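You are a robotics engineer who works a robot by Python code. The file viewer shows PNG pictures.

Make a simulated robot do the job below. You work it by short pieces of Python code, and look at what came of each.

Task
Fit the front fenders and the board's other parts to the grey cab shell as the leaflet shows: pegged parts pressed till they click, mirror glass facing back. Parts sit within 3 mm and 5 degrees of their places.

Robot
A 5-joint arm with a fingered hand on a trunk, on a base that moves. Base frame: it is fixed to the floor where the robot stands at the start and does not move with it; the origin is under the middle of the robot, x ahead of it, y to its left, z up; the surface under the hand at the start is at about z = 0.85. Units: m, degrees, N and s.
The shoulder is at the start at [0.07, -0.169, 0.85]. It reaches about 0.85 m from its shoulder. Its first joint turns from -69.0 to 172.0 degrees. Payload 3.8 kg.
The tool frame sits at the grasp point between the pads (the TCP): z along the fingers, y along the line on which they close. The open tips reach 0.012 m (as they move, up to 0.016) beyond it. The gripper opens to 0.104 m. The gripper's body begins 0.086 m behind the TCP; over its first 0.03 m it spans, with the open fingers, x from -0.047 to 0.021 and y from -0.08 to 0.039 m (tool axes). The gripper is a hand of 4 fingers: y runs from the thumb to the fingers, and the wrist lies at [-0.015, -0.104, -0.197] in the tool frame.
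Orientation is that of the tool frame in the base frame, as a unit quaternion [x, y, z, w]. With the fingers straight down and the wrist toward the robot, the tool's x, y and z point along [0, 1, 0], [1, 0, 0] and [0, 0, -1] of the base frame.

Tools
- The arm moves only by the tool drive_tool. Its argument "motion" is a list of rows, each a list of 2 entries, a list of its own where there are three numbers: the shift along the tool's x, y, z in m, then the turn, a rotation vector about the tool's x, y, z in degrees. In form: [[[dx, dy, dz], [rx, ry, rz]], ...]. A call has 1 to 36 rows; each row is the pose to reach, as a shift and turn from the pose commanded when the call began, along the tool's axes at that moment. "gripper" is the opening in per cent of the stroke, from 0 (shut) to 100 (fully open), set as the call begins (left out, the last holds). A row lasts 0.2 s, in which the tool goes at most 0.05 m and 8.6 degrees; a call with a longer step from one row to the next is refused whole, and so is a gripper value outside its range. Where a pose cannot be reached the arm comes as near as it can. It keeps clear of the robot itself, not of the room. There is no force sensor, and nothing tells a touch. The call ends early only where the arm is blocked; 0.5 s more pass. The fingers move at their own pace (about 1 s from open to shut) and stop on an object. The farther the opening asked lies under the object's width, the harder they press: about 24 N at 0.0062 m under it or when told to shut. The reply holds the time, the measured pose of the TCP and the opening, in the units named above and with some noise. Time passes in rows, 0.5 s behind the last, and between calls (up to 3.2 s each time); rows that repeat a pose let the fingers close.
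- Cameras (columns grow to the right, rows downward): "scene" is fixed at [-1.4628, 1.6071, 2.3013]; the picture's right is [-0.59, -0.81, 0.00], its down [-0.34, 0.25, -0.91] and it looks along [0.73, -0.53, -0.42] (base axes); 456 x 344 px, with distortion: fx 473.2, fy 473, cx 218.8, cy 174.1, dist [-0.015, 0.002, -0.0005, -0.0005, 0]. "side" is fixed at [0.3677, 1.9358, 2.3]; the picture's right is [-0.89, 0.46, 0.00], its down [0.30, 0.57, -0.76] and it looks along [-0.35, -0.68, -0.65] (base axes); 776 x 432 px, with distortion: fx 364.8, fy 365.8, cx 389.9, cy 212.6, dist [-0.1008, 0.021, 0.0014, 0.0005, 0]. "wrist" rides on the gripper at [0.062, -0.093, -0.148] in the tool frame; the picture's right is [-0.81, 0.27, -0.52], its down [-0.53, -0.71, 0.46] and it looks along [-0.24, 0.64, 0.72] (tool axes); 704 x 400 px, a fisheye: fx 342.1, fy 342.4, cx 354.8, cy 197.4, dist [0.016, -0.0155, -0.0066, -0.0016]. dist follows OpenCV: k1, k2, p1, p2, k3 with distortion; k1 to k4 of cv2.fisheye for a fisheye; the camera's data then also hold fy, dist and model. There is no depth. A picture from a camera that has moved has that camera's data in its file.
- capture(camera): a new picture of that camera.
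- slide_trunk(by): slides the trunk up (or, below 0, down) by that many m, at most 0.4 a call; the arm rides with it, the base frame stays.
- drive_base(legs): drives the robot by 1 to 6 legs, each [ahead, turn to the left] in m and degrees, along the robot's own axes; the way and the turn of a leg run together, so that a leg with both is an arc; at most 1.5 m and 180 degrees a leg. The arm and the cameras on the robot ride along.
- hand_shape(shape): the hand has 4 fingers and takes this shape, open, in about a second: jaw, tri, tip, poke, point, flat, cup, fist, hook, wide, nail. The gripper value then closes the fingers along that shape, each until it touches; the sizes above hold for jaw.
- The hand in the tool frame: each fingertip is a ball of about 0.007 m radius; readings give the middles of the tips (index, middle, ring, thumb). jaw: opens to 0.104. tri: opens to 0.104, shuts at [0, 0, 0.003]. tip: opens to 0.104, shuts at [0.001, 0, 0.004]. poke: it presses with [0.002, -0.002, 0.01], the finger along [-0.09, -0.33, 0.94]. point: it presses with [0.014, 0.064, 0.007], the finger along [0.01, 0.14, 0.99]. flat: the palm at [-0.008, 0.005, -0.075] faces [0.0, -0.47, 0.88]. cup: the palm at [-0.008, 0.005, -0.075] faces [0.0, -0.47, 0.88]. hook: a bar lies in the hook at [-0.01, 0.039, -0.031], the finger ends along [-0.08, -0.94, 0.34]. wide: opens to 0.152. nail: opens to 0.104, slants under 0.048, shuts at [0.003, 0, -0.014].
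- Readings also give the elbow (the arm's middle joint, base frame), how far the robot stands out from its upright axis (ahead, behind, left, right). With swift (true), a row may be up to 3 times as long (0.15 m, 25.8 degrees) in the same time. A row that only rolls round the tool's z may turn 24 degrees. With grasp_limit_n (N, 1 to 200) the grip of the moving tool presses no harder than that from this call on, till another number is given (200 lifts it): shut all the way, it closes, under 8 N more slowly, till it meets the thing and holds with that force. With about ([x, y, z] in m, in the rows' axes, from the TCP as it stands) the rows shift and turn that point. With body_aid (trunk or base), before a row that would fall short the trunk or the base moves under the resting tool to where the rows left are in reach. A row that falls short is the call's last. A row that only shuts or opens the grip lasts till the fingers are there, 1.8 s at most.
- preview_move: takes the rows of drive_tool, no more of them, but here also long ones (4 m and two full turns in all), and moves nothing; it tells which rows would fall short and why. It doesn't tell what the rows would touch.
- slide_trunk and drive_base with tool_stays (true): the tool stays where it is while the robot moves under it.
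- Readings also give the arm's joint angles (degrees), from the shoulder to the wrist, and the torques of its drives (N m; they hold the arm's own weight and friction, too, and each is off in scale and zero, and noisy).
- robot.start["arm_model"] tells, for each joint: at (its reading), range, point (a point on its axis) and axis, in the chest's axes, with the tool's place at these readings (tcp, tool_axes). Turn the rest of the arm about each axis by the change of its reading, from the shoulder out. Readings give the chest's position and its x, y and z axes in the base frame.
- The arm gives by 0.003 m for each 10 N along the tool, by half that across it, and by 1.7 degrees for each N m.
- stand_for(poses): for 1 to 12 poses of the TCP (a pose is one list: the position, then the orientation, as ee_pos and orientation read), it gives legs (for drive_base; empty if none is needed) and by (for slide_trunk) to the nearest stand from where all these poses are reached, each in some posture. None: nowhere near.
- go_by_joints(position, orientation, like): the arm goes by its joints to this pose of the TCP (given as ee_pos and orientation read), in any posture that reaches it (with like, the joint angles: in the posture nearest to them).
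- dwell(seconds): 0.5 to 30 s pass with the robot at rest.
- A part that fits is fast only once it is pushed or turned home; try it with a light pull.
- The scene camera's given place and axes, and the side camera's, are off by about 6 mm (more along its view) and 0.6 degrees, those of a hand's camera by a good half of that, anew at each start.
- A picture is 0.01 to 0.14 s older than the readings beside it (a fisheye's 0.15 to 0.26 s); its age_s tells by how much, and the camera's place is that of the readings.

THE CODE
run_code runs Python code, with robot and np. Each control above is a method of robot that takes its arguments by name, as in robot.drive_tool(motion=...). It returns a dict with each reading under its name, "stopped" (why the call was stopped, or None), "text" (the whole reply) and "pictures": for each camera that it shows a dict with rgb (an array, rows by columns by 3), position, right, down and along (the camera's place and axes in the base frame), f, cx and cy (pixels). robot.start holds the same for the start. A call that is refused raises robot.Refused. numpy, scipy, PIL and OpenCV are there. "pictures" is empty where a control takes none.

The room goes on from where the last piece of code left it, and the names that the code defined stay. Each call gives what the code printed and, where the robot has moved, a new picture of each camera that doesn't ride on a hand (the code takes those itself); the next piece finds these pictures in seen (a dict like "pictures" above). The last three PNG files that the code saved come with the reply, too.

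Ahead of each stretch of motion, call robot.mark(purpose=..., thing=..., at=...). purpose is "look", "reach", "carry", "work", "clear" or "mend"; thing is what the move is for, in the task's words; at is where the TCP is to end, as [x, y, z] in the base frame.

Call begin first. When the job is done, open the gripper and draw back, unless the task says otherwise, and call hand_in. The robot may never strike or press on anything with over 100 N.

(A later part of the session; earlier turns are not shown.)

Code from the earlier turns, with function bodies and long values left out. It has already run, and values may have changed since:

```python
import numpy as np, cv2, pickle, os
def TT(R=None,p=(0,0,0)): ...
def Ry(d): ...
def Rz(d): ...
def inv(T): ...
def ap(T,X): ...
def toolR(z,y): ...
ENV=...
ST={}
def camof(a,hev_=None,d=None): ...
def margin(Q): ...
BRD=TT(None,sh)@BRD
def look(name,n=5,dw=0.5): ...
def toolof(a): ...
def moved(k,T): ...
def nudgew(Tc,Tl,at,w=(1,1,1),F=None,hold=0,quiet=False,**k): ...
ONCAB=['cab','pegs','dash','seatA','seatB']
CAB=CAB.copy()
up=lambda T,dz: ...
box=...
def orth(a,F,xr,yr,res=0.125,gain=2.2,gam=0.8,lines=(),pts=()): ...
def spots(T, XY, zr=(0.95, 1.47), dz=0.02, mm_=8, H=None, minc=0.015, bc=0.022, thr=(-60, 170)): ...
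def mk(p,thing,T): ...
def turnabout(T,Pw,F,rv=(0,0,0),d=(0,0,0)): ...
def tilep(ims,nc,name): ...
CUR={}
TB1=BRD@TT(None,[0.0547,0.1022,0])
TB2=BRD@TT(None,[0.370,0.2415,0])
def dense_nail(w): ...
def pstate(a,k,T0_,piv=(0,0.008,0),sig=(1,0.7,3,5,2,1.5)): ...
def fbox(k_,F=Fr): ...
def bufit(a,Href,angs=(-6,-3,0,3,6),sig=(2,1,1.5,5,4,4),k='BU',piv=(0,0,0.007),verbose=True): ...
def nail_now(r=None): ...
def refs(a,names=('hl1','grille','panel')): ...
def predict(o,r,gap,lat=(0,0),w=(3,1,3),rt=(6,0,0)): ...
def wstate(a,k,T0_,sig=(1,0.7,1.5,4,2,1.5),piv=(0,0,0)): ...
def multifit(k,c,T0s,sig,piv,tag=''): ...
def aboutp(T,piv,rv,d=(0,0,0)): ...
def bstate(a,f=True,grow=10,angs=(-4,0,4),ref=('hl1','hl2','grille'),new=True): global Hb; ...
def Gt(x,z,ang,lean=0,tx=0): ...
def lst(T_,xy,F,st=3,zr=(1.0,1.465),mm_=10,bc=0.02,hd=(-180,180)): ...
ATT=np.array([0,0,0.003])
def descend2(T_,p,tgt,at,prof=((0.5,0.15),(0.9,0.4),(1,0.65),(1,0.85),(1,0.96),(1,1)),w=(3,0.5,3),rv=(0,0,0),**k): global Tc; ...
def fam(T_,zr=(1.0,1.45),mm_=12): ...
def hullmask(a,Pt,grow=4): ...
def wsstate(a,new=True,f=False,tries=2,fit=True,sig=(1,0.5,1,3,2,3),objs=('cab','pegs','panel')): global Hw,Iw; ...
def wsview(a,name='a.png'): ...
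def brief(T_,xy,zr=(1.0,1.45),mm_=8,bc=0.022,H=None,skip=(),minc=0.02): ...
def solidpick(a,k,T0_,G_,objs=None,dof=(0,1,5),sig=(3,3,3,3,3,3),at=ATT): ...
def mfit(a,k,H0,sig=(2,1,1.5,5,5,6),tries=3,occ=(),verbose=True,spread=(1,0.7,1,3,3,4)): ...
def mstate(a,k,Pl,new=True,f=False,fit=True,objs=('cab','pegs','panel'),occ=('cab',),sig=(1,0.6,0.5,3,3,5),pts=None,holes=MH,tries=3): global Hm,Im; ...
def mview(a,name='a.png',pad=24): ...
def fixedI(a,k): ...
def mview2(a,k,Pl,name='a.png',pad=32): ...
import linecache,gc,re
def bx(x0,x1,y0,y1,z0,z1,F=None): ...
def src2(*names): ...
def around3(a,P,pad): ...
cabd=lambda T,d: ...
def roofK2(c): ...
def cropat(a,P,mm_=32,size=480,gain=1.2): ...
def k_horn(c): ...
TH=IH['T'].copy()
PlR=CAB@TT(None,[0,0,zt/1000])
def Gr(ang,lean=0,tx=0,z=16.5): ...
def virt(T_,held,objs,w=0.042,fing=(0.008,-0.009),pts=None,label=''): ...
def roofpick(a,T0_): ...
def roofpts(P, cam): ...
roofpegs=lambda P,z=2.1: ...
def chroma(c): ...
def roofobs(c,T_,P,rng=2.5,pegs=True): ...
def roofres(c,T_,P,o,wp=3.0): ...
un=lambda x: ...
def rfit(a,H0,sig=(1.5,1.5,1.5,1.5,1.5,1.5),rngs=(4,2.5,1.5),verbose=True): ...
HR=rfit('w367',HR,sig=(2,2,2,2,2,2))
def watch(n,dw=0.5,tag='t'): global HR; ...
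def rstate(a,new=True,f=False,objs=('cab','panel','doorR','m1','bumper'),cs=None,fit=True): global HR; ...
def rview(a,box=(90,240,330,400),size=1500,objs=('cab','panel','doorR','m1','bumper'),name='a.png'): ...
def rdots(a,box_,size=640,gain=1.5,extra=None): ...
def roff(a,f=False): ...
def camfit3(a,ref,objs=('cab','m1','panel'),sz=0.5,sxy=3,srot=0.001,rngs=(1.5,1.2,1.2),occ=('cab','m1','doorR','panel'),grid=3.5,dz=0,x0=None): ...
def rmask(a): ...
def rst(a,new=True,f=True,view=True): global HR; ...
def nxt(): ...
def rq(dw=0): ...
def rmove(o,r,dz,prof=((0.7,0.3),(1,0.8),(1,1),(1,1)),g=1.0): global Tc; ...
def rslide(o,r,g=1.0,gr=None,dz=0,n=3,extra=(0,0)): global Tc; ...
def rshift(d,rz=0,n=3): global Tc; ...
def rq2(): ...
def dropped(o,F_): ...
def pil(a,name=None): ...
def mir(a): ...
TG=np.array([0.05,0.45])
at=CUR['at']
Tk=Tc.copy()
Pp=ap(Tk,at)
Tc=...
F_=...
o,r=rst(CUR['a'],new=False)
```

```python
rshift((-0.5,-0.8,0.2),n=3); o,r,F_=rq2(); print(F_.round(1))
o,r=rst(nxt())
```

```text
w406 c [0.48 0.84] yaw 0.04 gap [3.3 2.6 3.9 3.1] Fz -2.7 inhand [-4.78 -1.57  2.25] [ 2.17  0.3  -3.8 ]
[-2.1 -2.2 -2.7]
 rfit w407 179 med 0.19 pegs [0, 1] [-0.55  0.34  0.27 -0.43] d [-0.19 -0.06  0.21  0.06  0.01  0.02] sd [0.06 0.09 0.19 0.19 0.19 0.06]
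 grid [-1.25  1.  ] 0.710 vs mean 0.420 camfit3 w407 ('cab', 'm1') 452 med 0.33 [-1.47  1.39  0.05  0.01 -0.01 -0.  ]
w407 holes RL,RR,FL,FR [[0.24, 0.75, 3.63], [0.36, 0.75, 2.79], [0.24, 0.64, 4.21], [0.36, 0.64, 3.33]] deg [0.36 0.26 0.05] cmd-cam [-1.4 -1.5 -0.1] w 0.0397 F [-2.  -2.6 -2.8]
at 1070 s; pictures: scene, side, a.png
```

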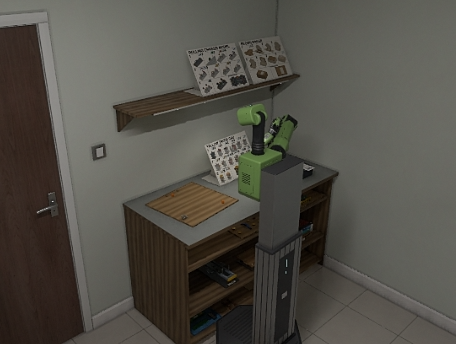

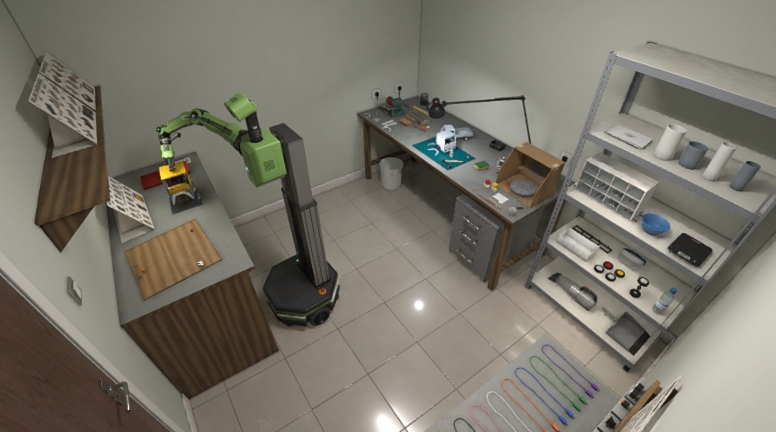

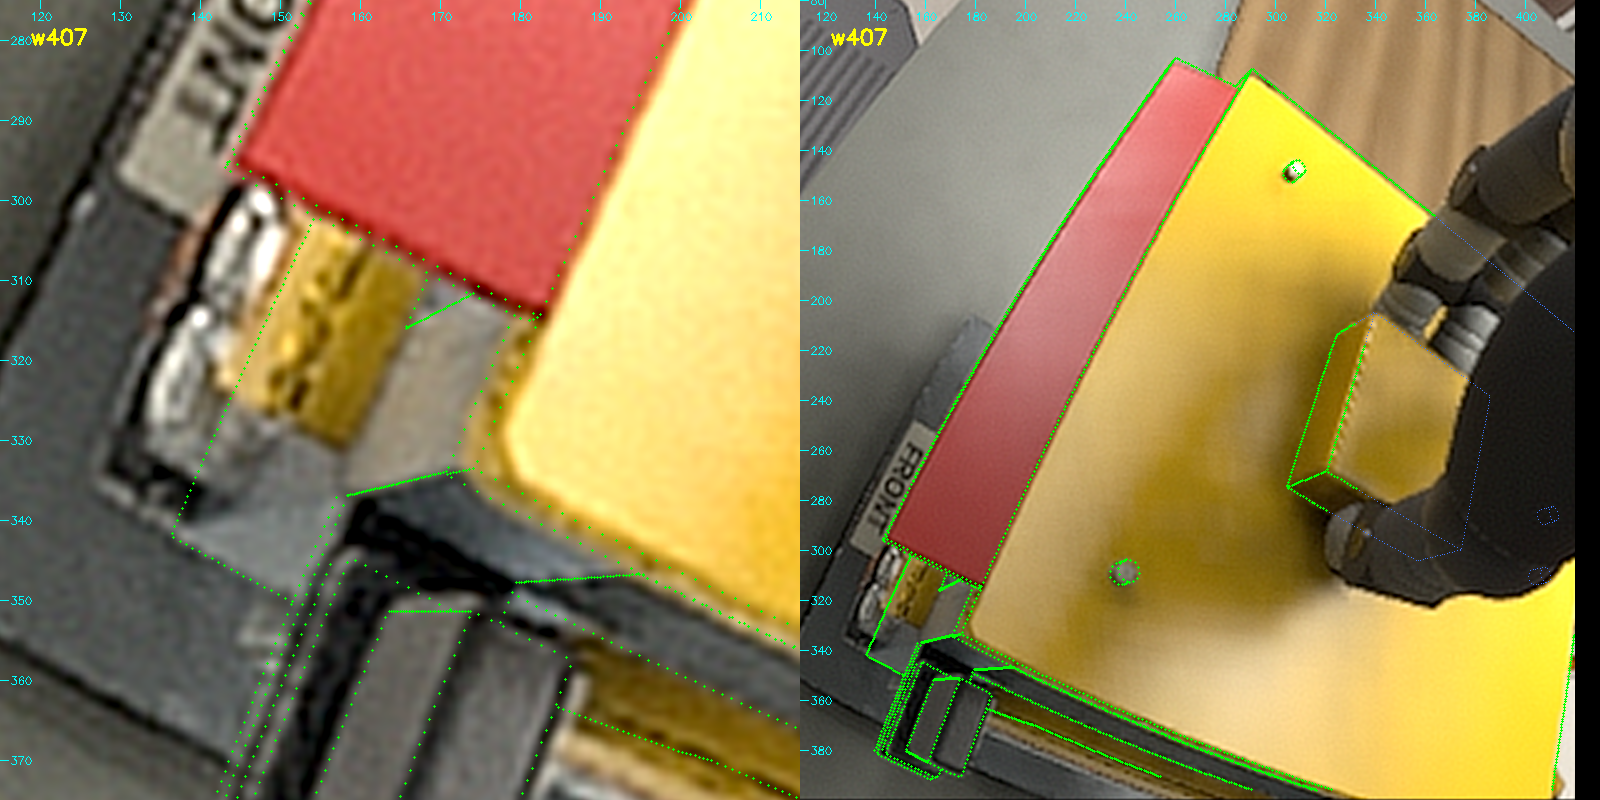

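```python
rshift((-0.3,-0.3,0.0),n=2); o,r,F_=rq2(); print(F_.round(1))
if np.linalg.norm(o[:,:2]-TG,axis=1).max()<0.45:
    rshift((0.6,0.8,-2.8),n=4); o,r,F_=rq2(); print(F_.round(1))
o,r=rst(CUR['a'],new=False)
```

```text
w408 c [0.24 0.6 ] yaw 0.02 gap [3.7 2.9 4.2 3.4] Fz -4.2 inhand [-5.08 -1.69  1.97] [ 2.15  0.3  -3.77]
[-1.3 -2.6 -4.2]
w409 c [0.27 0.75] yaw 0.06 gap [4.4 3.5 4.7 3.7] Fz -8.3 inhand [-5.27 -1.2   1.57] [ 1.84  0.27 -3.84]
[-0.5 -2.  -8.3]
 rfit w409 178 med 0.21 pegs [0, 1] [-0.56  0.43  0.19 -0.78] d [ 0.    0.01 -0.    0.01 -0.01  0.  ] sd [0.06 0.09 0.18 0.18 0.17 0.06]
 grid [-1.    0.25] 0.724 vs mean 0.419 camfit3 w409 ('cab', 'm1') 449 med 0.34 [-1.19  0.48  0.05  0.01 -0.02  0.  ]
w409 holes RL,RR,FL,FR [[0.2, 0.83, 4.47], [0.35, 0.83, 3.51], [0.2, 0.69, 4.67], [0.35, 0.7, 3.67]] deg [0.41 0.08 0.06] cmd-cam [-0.3 -1.4 -3. ] w 0.0395 F [-0.9 -2.3 -6.2]
at 1073 s; pictures: scene, side, a.png
```

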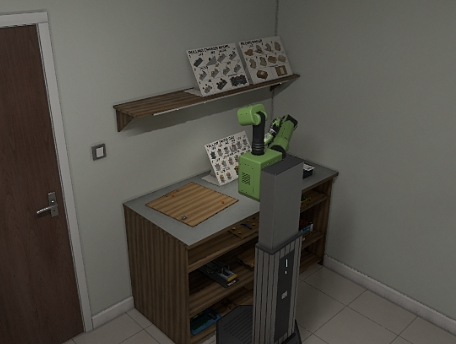

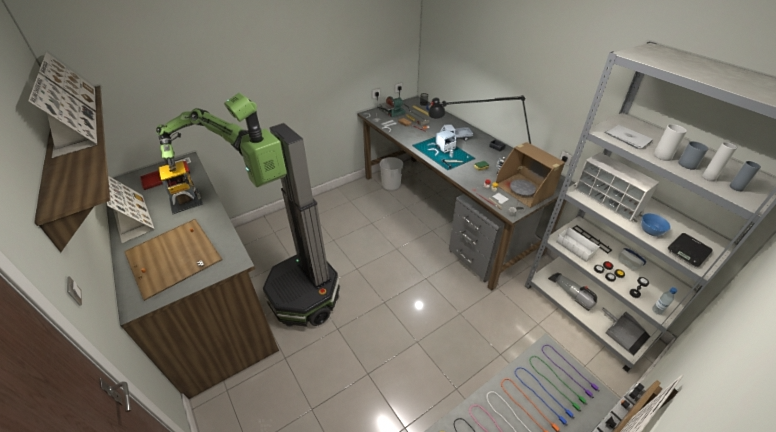

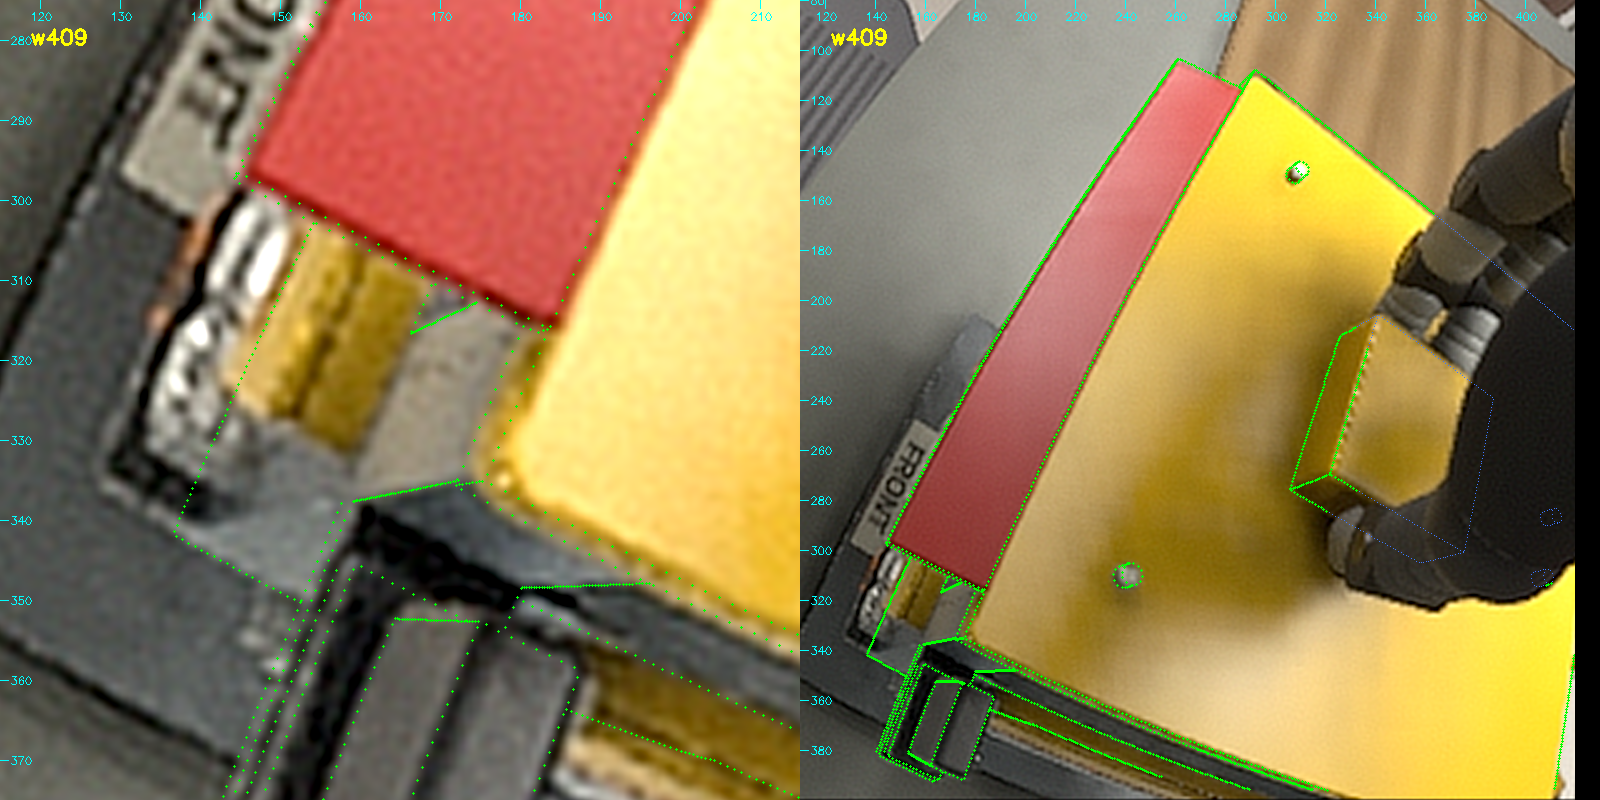

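```python
for d in ((1.2,1.6,0.8),(1.3,-1.3,0),(-2.6,2.6,0)):
    rshift(d,n=4); o,r,F_=rq2(); print('   ',F_.round(1),o[:,:2].round(2).tolist(),r.round(2),((Tc[:3,3]-toolof(CUR['a'])[:3,3])@CAB[:3,:3]*1000).round(1))
    if F_[2]>-2.0 or o[:,2].mean()<2.2: break
o,r=rst(CUR['a'],new=False)
```

```text
w410 c [1.05 1.17] yaw -0.07 gap [1.9 1.1 2.4 1.5] Fz -3.7 inhand [-4.84 -0.71  1.73] [ 2.05  0.18 -3.87]
    [ 0.3 -2.1 -3.7] [[1.13, 1.1], [0.97, 1.1], [1.13, 1.24], [0.97, 1.25]] [ 0.38  0.22 -0.07] [-0.4 -0.7 -0. ]
 rfit w410 177 med 0.23 pegs [0, 1] [-0.58  0.4   0.26 -0.38] d [ 0.    0.    0.   -0.02  0.02 -0.  ] sd [0.06 0.09 0.18 0.19 0.19 0.07]
 grid [-0.75  0.  ] 0.721 vs mean 0.435 camfit3 w410 ('cab', 'm1') 475 med 0.36 [-0.82  0.21  0.02  0.01 -0.01 -0.  ]
w410 holes RL,RR,FL,FR [[1.14, 1.09, 1.89], [0.97, 1.09, 1.05], [1.14, 1.24, 2.43], [0.97, 1.24, 1.55]] deg [ 0.36  0.24 -0.07] cmd-cam [-0.4 -0.7 -0. ] w 0.0384 F [-0.1 -2.1 -6. ]
at 1074 s; pictures: scene, side, a.png
```

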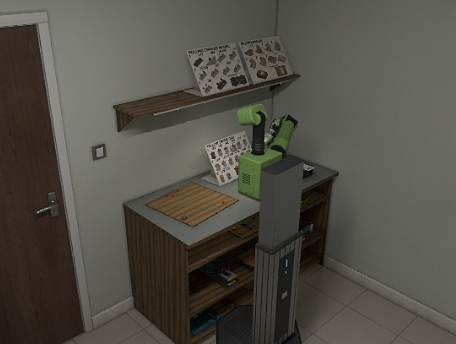

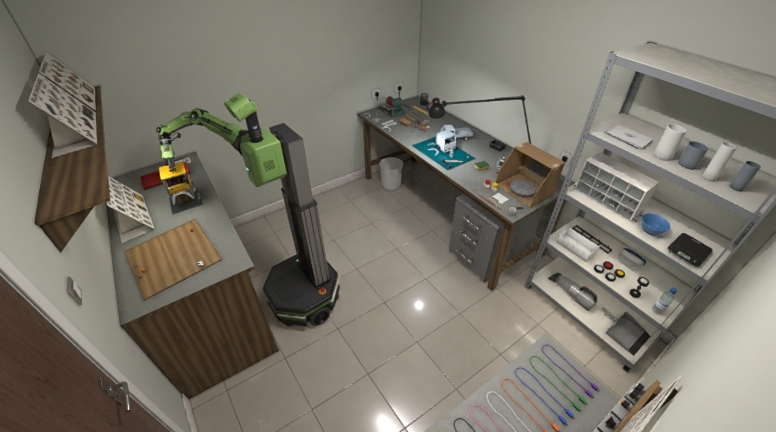

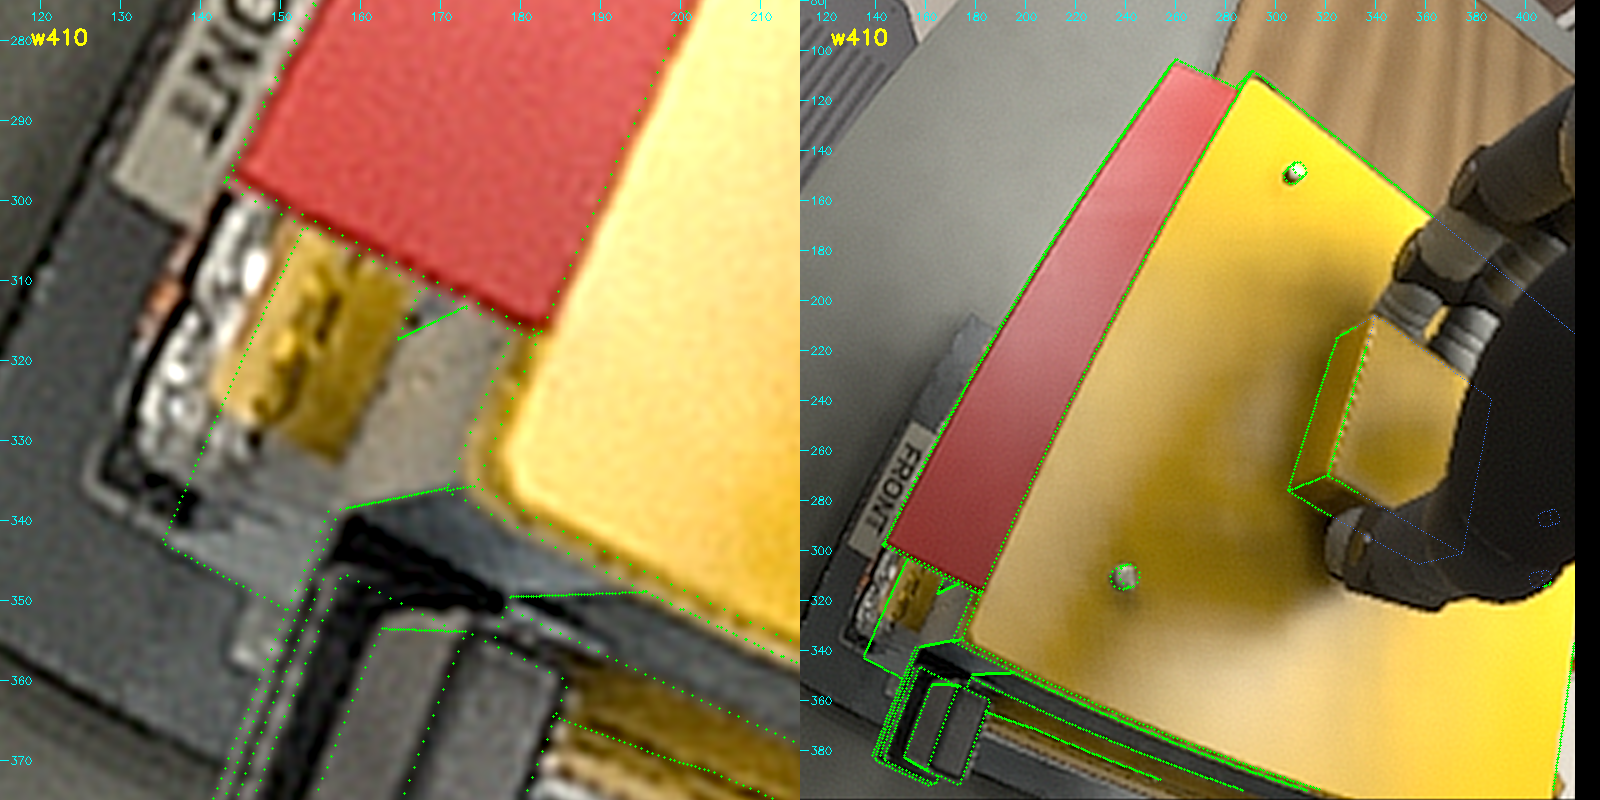

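```python
mk('work','roof',PlR@inv(HR))
rshift((0.3,0.7,-3.5),n=4); o,r,F_=rq2(); print('   ',F_.round(1),o[:,:2].round(2).tolist(),r.round(2),((Tc[:3,3]-toolof(CUR['a'])[:3,3])@CAB[:3,:3]*1000).round(1))
o,r=rst(nxt())
```

```text
w411 c [1.41 1.74] yaw 0.09 gap [-0.7 -1.2 -0.2 -0.7] Fz -6.2 inhand [-4.91 -0.38  1.67] [ 2.07  0.07 -3.91]
    [-1.1 -1.2 -6.2] [[1.3, 1.84], [1.51, 1.84], [1.3, 1.64], [1.52, 1.64]] [0.22 0.25 0.09] [-0.4 -0.8 -1. ]
 rfit w412 176 med 0.20 pegs [0, 1] [-0.43  0.38  0.14 -0.79] d [ 0.17  0.35  0.04  0.14 -0.01 -0.06] sd [0.06 0.08 0.18 0.16 0.17 0.06]
 grid [-1.25 -1.  ] 0.722 vs mean 0.420 camfit3 w412 ('cab', 'm1') 440 med 0.35 [-1.43 -0.72  0.07  0.   -0.02  0.  ]
w412 holes RL,RR,FL,FR [[1.09, 1.77, -0.54], [1.25, 1.78, -1.17], [1.09, 1.62, 0.02], [1.25, 1.62, -0.65]] deg [0.27 0.25 0.07] cmd-cam [ 0.  -0.4 -1.1] w 0.039 F [-0.7 -1.  -6.7]
at 1076 s; pictures: scene, side, a.png
```

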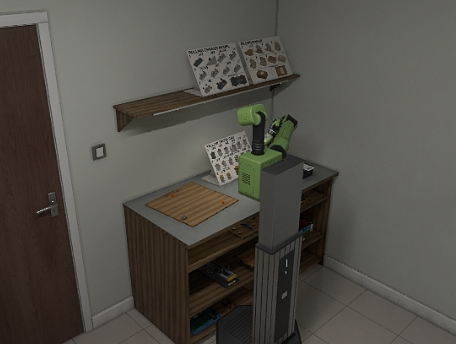

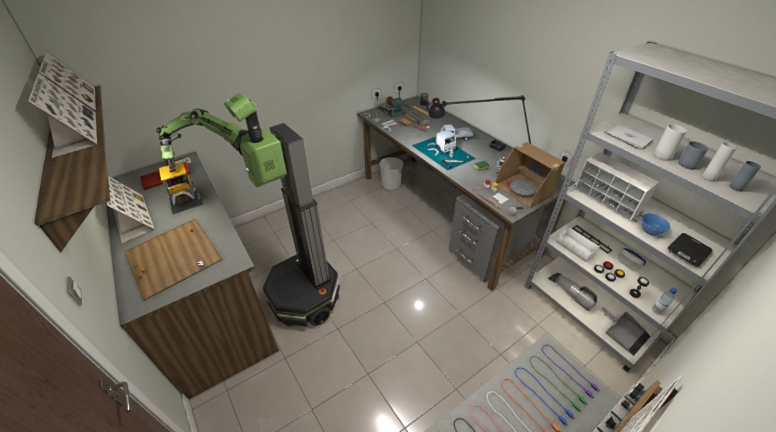

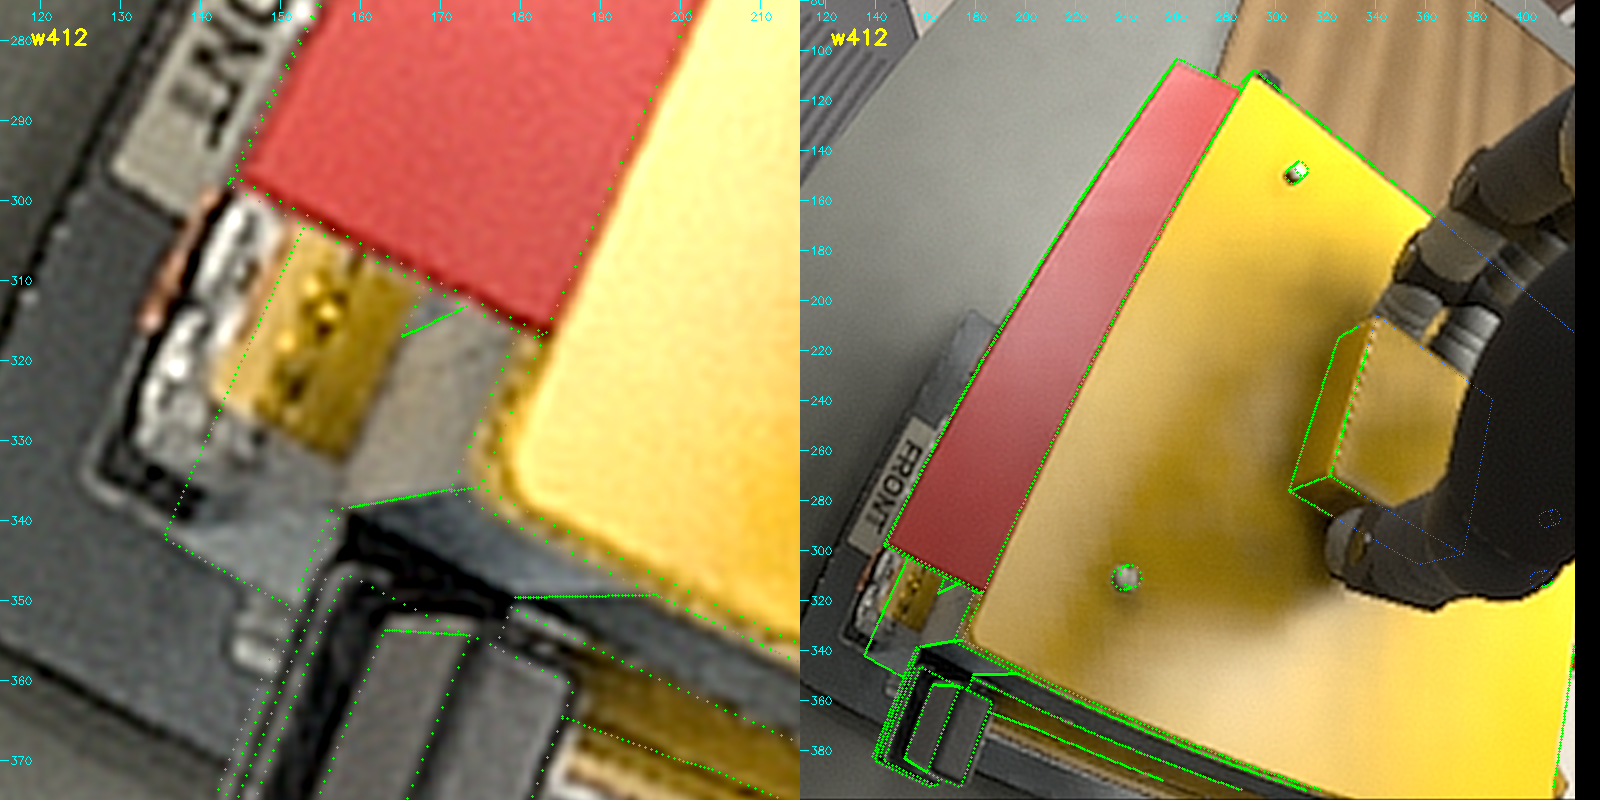

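```python
rshift((0.2,0.3,-7.0),n=4); o,r,F_=rq2(); print('   ',F_.round(1),o[:,:2].round(2).tolist(),r.round(2),((Tc[:3,3]-toolof(CUR['a'])[:3,3])@CAB[:3,:3]*1000).round(1))
if F_[2]>-21:
    rshift((0,0,-min(5.0,(25+F_[2])/1.9)),n=3); o,r,F_=rq2(); print('   ',F_.round(1),o[:,:2].round(2).tolist(),r.round(2),((Tc[:3,3]-toolof(CUR['a'])[:3,3])@CAB[:3,:3]*1000).round(1))
o,r=rst(CUR['a'],new=False); print((ap(inv(HR),np.array(ST['r']['fingertips'])[[0,1,3]])*1000).round(1))
```

```text
w413 c [1.15 1.3 ] yaw -0.18 gap [ 0.2 -0.1  0.7  0.4] Fz -19.7 inhand [-5.02  0.08  0.88] [ 1.79 -0.15 -4.15]
    [  1.7   0.9 -19.7] [[1.36, 1.11], [0.93, 1.11], [1.37, 1.5], [0.93, 1.5]] [ 0.12  0.24 -0.18] [ 0.2 -0.6 -8.3]
w414 c [1.46 1.24] yaw -0.20 gap [-0.2 -0.5  0.6  0.3] Fz -26.3 inhand [-4.97  0.4   0.98] [ 1.61 -0.56 -4.18]
    [  2.4   1.6 -26.3] [[1.7, 1.02], [1.23, 1.02], [1.71, 1.46], [1.22, 1.46]] [ 0.14  0.38 -0.2 ] [ -0.1  -0.8 -10.9]
 rfit w414 175 med 0.24 pegs [0, 1] [-0.21  0.45  0.04 -1.39] d [-0.   -0.    0.   -0.01  0.   -0.  ] sd [0.06 0.09 0.15 0.13 0.12 0.07]
 grid [-1.75  1.5 ] 0.704 vs mean 0.408 camfit3 w414 ('cab', 'm1') 447 med 0.29 [-1.73  1.49 -0.   -0.01 -0.01 -0.  ]
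w414 holes RL,RR,FL,FR [[1.7, 1.01, -0.22], [1.23, 1.01, -0.5], [1.71, 1.45, 0.62], [1.22, 1.45, 0.33]] deg [ 0.12  0.38 -0.2 ] cmd-cam [ -0.1  -0.8 -10.9] w 0.0388 F [  2.1   1.2 -23. ]
[[-15.6  25.6  17.2]
 [  0.4  26.6  19. ]
 [ -8.2 -28.9  17.4]]
at 1079 s; pictures: scene, side, a.png
```

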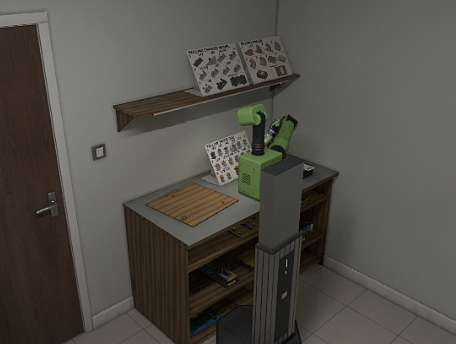

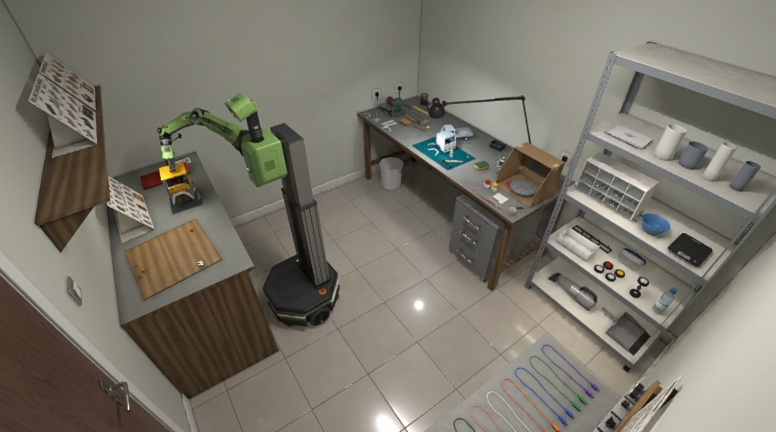

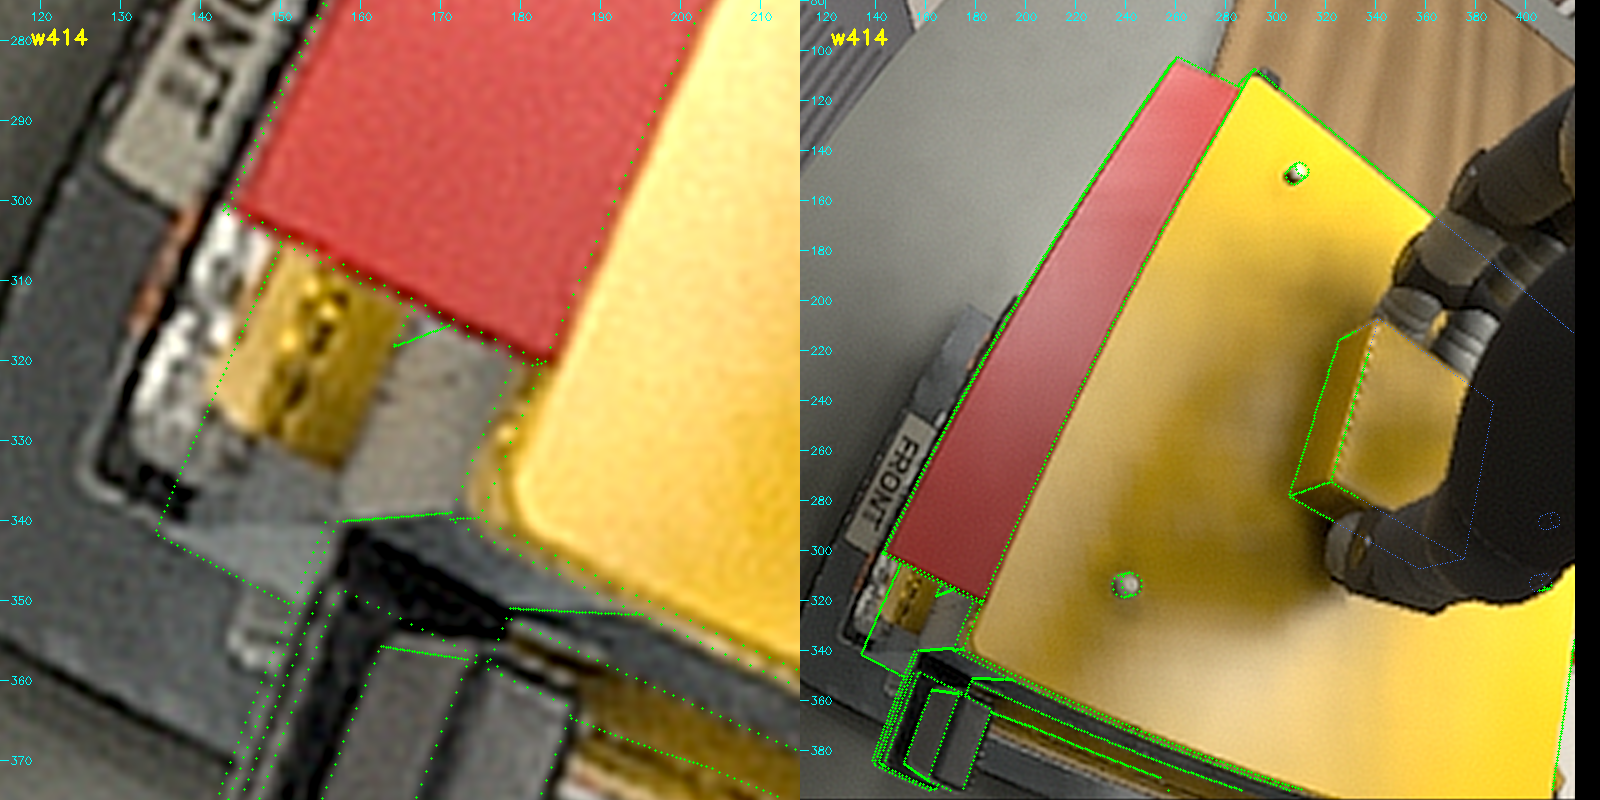

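```python
rshift((0,0.3,15.0),n=5); o,r,F_=rq2(); print('   ',F_.round(1),o[:,:2].round(2).tolist(),r.round(2),((Tc[:3,3]-toolof(CUR['a'])[:3,3])@CAB[:3,:3]*1000).round(1))
o,r=rst(nxt())
```

```text
w415 c [1.35 1.55] yaw 0.01 gap [-0.3 -0.7  0.8  0.3] Fz 2.7 inhand [-4.32 -0.68  5.38] [ 2.45  0.14 -4.16]
    [ 1.2 -0.1  2.7] [[1.34, 1.56], [1.36, 1.56], [1.35, 1.54], [1.36, 1.54]] [0.17 0.48 0.01] [-0.8  0.2 -0.3]
 rfit w416 174 med 0.20 pegs [0, 1] [-0.4   0.11  0.13 -0.01] d [-0.11 -0.06 -0.29  0.01 -0.03 -0.02] sd [0.05 0.09 0.17 0.16 0.16 0.06]
 grid [-0.25  0.75] 0.708 vs mean 0.439 camfit3 w416 ('cab', 'm1') 422 med 0.33 [-0.23  0.77  0.02  0.01 -0.01 -0.01]
w416 holes RL,RR,FL,FR [[1.54, 1.53, -0.39], [1.43, 1.53, -0.76], [1.55, 1.63, 0.58], [1.43, 1.63, 0.19]] deg [ 0.16  0.44 -0.05] cmd-cam [-1.   0.1 -0.4] w 0.0385 F [ 0.2 -0.8  2.3]
at 1082 s; pictures: scene, side, a.png
```

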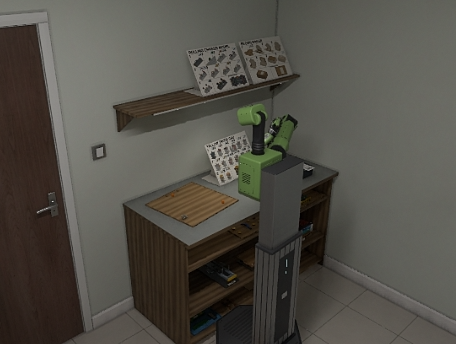

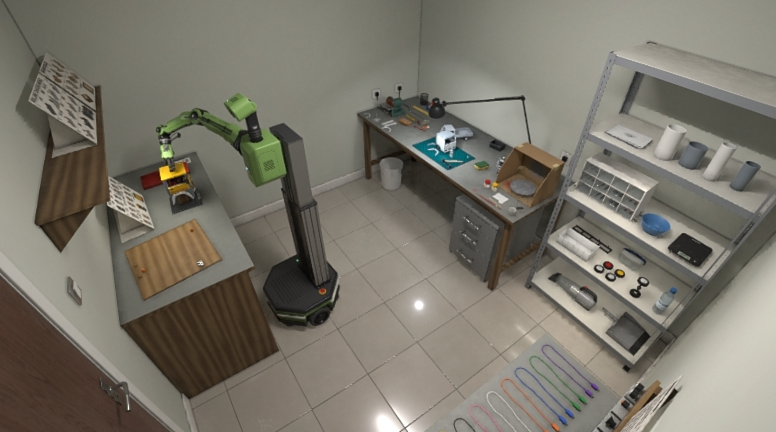

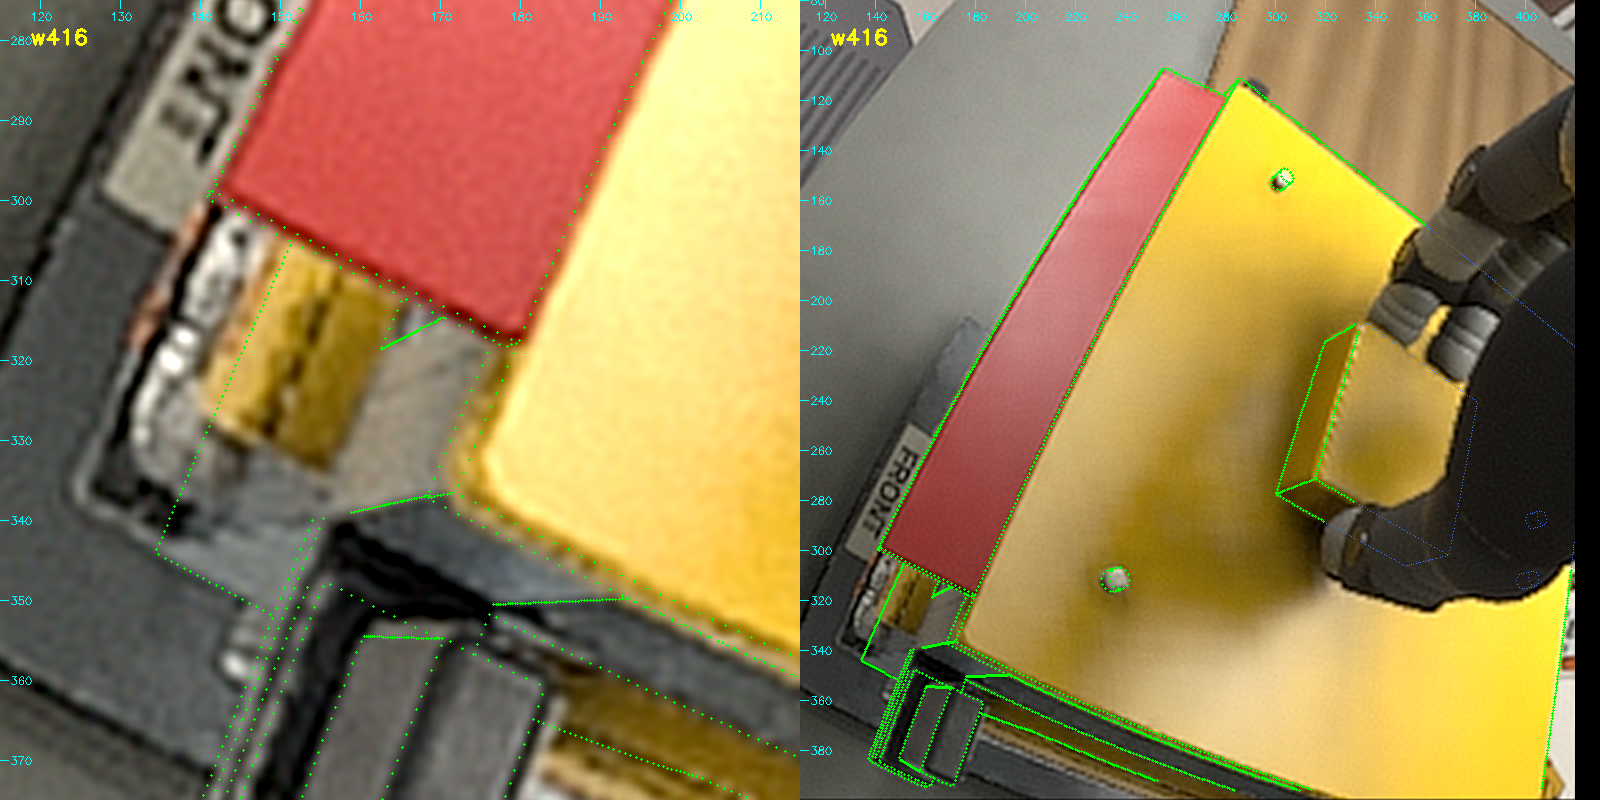

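```python
mk('clear','roof',up(Tc,40))
at=CUR['at']; Tc=nudgew(Tc,[up(Tc,0),up(Tc,0.5)],ATT,w=(1,1,1),gripper=52,quiet=True)
Tc=nudgew(Tc,[up(Tc,d) for d in (5,16,30,42)],ATT,w=(1,1,1))
a=nxt(); look(a)
moved('roof',PlR); ONCAB.append('roof')
ENV['a_roof']=box([-0.009,0,0.004],[0.082,0.077,0.004],F=PlR); ENV['a_roofb']=box([-0.0045,0,0.015],[0.019,0.021,0.0075],F=PlR)
Hx=rfit(a,inv(toolof(a))@PlR,sig=(3,3,3,1,1,1),rngs=(6,3,1.5)); HR=Hx; o,r=rst(a,new=False,f=False)
xy=ST['b'][:2].copy()
def Gb(ang,z=9.5,x=0,lean=0): return TT(Rz(ang)@toolR([0,0,-1],[0,1,0])@Ry(lean),[x/1000,0,z/1000])@TT(None,[0,0,-0.0037])
PlH=PlR@TT(Rz(180),[0.0535,0,0.0076]); PlB={'L':PlR@TT(None,[-0.0504,0.054,0.0076]),'R':PlR@TT(None,[-0.0504,-0.054,0.0076])}
for ang in (0,180):
    for lean in (-3,0,3): print('horn',ang,lean,'PICK',brief(TH@Gb(ang,8.3,lean=lean),xy,zr=(1.0,1.48)),'PLACE',brief(PlH@Gb(ang,8.3,lean=lean),xy,zr=(1.0,1.48)))
print(TB1[:3,3],TB2[:3,3],TH[:3,3])
```

```text
end q [-47.  118.4  46.1  89.2  51.4] mm 0.00 deg [1.61 0.85 0.64]
nudge t 1085.1 None w 0.0542 tq [ 9.89 11.47 -1.71  0.57  0.09] []
 rfit w417 180 med 0.27 pegs [0, 1] [-0.27  0.18 -0.03  0.4 ] d [ 1.61  0.49  1.16  0.35  0.41 -0.01] sd [0.07 0.13 0.24 0.18 0.19 0.08]
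 rfit w417 180 med 0.27 pegs [0, 1] [-0.26  0.19 -0.02  0.39] d [-0.   -0.02  0.03 -0.03  0.01 -0.01] sd [0.07 0.13 0.25 0.17 0.19 0.08]
 grid [-2.75 -0.5 ] 0.724 vs mean 0.462 camfit3 w417 ('cab', 'm1') 324 med 0.45 [-2.32 -0.41  0.01  0.02 -0.   -0.01]
w417 holes RL,RR,FL,FR [[0.53, 0.9, 0.36], [0.34, 0.9, -0.47], [0.54, 1.07, 1.19], [0.34, 1.08, 0.33]] deg [ 0.35  0.37 -0.08] cmd-cam [ 0.5  0.7 -1. ] w 0.0542 F 
horn 0 -3 PICK [hd54 z1.18(1.04-1.30) m22 c87 q[-44, 123, 114, 8, 82]] [hd97 z1.46(1.46-1.46) m12 c87 q[-54, 53, 71, 22, 46]]  PLACE [hd15 z1.48(1.44-1.48) m15 c106 q[27, 42, 70, -100, 79]] 
horn 0 0 PICK [hd53 z1.16(1.02-1.30) m22 c87 q[-43, 125, 112, 13, 86]]  PLACE [hd14 z1.48(1.42-1.48) m16 c104 q[26, 41, 72, -99, 81]] 
horn 0 3 PICK [hd53 z1.16(1.02-1.30) m22 c87 q[-43, 125, 110, 17, 88]] [hd98 z1.44(1.44-1.44) m8 c87 q[-58, 57, 70, 28, 54]]  PLACE [hd13 z1.48(1.42-1.48) m18 c102 q[25, 41, 75, -97, 82]] 
horn 180 -3 PICK - PLACE -
horn 180 0 PICK - PLACE -
horn 180 3 PICK - PLACE -
[0.7106 0.0542 0.8566] [0.9802 0.269  0.8566] [0.6828 0.3569 0.8566]
at 1086 s; pictures: scene, side, a.png
```

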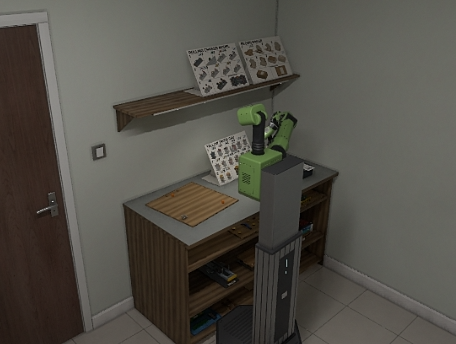

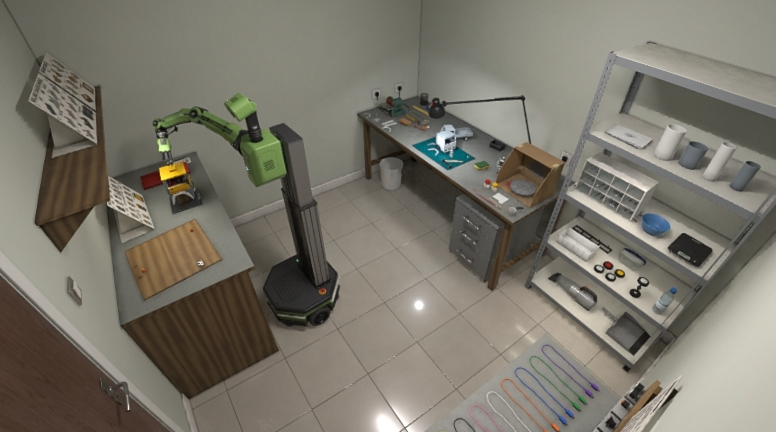

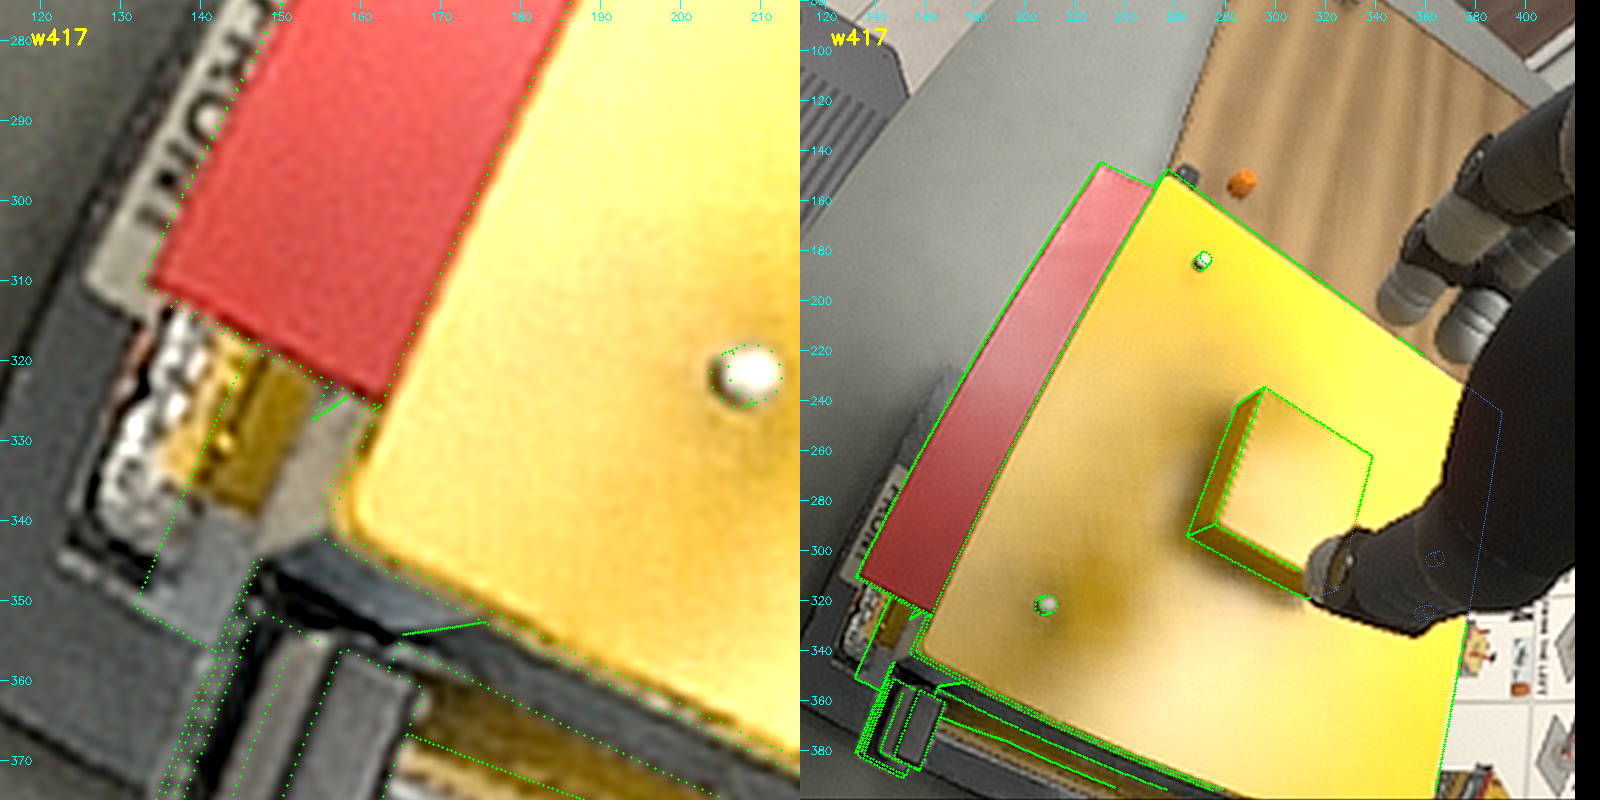

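```python
def scanb(T_,lean=0,z=9.8,hd=(-20,80),zr=(1.0,1.47),mm_=12,st=15):
    out=[]
    for ang in range(0,360,st):
        R_=spots(T_@Gb(ang,z,lean=lean),np.array([xy]),zr=zr,mm_=mm_,thr=hd,dz=0.02)
        for r_ in R_: out.append([ang,*r_[:5],r_[7],r_[8],margin(r_[None,:5])[0]])
    return np.array(out).reshape(-1,9)
def showb(R_,lab,h0=None,n=8):
    print(lab,len(R_))
    if h0 is not None: R_=R_[abs(R_[:,6]-h0)<2.5]
    used=np.zeros(len(R_),bool); c_=0
    for j in np.argsort(-R_[:,8]):
        if used[j]: continue
        used|=(np.abs(R_[:,1:6]-R_[j,1:6]).max(1)<35); print('    ang',R_[j,0],'q',R_[j,1:6].round(0),'hd %.1f z %.2f m %.0f'%tuple(R_[j,6:9])); c_+=1
        if c_>=n: break
TB1w=TT(None,TB1[:3,3]); TB2w=TT(None,TB2[:3,3]); SB={}
for k,T_ in (('b1',TB1w),('b2',TB2w),('L',TT(None,PlB['L'][:3,3])),('R',TT(None,PlB['R'][:3,3]))): SB[k]=scanb(T_,st=10)
for k in ('b1','L','R'): showb(SB[k],k+' at heading 11',11.2)
showb(SB['b2'],'b2 any'); showb(SB['b1'],'b1 any',n=4); showb(SB['L'],'L any',n=5); showb(SB['R'],'R any',n=5)
```

```text
b1 at heading 11 210
    ang 270.0 q [ -0.  10.  94. -58.  17.] hd 13.4 z 1.41 m 33
L at heading 11 108
    ang 320.0 q [-52. 109.  84.  31.  75.] hd 8.7 z 1.47 m 14
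R at heading 11 142
    ang 300.0 q [-52. 102.  68.  34.  85.] hd 9.8 z 1.47 m 14
b2 any 132
    ang 260.0 q [ 40.  32.  56. -71.  42.] hd 47.1 z 1.25 m 44
    ang 230.0 q [ 33.  44.  46. -78.  78.] hd 62.3 z 1.29 m 34
    ang 340.0 q [-48. 123.  42.  58. 112.] hd 55.7 z 1.01 m 18
b1 any 210
    ang 270.0 q [-20.  32.  90. -43.  56.] hd 37.7 z 1.47 m 46
    ang 220.0 q [-25.  37.  89. -77. 115.] hd 53.6 z 1.47 m 38
    ang 270.0 q [ -1.  11.  91. -54.  19.] hd 15.0 z 1.43 m 34
    ang 250.0 q [-17.  36. 113. -79.  70.] hd 33.9 z 1.35 m 31
L any 108
    ang 240.0 q [ 25.   7.  98. -86.  10.] hd -19.2 z 1.47 m 29
    ang 310.0 q [-43. 125.  92.  27.  93.] hd -1.7 z 1.37 m 22
    ang 350.0 q [-46. 128.  74.  64.  65.] hd 2.3 z 1.33 m 19
    ang 270.0 q [-51. 131. 106. -13. 128.] hd -3.1 z 1.43 m 15
    ang 210.0 q [  13.   32.  107. -101.   59.] hd 0.7 z 1.47 m 14
R any 142
    ang 220.0 q [ 31.  20.  84. -83.  29.] hd -15.6 z 1.47 m 32
    ang 320.0 q [-43. 125.  59.  65.  86.] hd -0.9 z 1.27 m 22
    ang 290.0 q [-45. 125.  78.  29. 106.] hd -4.6 z 1.35 m 21
    ang 290.0 q [140. 129.  39. -97. -97.] hd 62.6 z 1.47 m 18
    ang 190.0 q [ 22.  37.  87. -99.  68.] hd -0.5 z 1.47 m 16
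at 1086 s; pictures: none, as the robot has not moved
```

```python
ks=sorted([k for k in linecache.cache if k.startswith('code')],key=lambda s:int(s[4:]))
n_=0
for k in ks[:-1]:
    for l in linecache.cache[k][2]:
        if re.search(r"(?<![cs])lip|LIP|ENV\['board'\]",l) and n_<10: print(k,l[:260].rstrip()); n_+=1
print(ENV['board'][1],(inv(BRD)@inv(ENV['board'][0]))[:3,3],(inv(BRD)@TH)[:3,3])
vh=['w240','w52','w51','w277','w353','w366']
tilep([orth(a,TH,(-25,30),(-5,50),res=0.09,gain=1.5,gam=0.9) for a in vh],3,'a.png')
print([(a,(ap(inv(TH),camof(a)['position'])*1000).round(0).tolist()) for a in vh])
```

```text
code54 sp=sp[sdf(ENV['board'],sp+[0,0,0.01])>0.035]; sp=np.r_[sp,[OBJ['seatB']['T0'][:3,3]]]
code56 sp=sp[sdf(ENV['board'],sp+[0,0,0.01])>0.035]; sp=np.r_[sp,[OBJ['seatB']['T0'][:3,3]]]
code201 ENV['board']=bbox_(208,215,0,420,436,0,-8)
code203 print(Pw,bp(0,0,0),bp(0,0,10)); T=down(Pw,0,40); P=ap(T,Ht[:,:3]); i=np.argsort(P[:,2]-Ht[:,3])[:5]; print(Ht[i],P[i]); print(T.round(3)); print(ENV['bench'],ENV['board'])
code329 print(ENV['board'],BRD.round(3))
code340 def onlip(xb,rot,z,yb=4.75):
code340 print('bar vs lip',np.degrees(np.arctan2(*(BRD[:3,:3].T@T139[:3,0])[[1,0]])), (ap(inv(BRD)@T139,Gc)*1000).round(0))
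code340         Pn=onlip(xb,rot,2.3); q=ikw(dT_@up(Pn@Tg_,-2.5),ST['bb'],ST['q'],at=AT,F=Pn,w=(1,1,1))[0]
code342     g=g0[:2]+(g1-g0[:2])*u; return onlip(g[0],-32*u,z,g[1])
code343     Pn=onlip(xb,rot,2.3,7); Gt=Pn@Gq(-3,1.7,183,5.5,tx=1)
[0.21  0.218 0.004] [ 0.208  0.215 -0.004] [0.1046 0.4019 0.    ]
[('w240', [-97.0, -16.0, 142.0]), ('w52', [-0.0, -125.0, 168.0]), ('w51', [38.0, -123.0, 254.0]), ('w277', [-145.0, -147.0, 205.0]), ('w353', [-109.0, 9.0, 380.0]), ('w366', [35.0, -241.0, 334.0])]
at 1086 s; pictures: a.png
```

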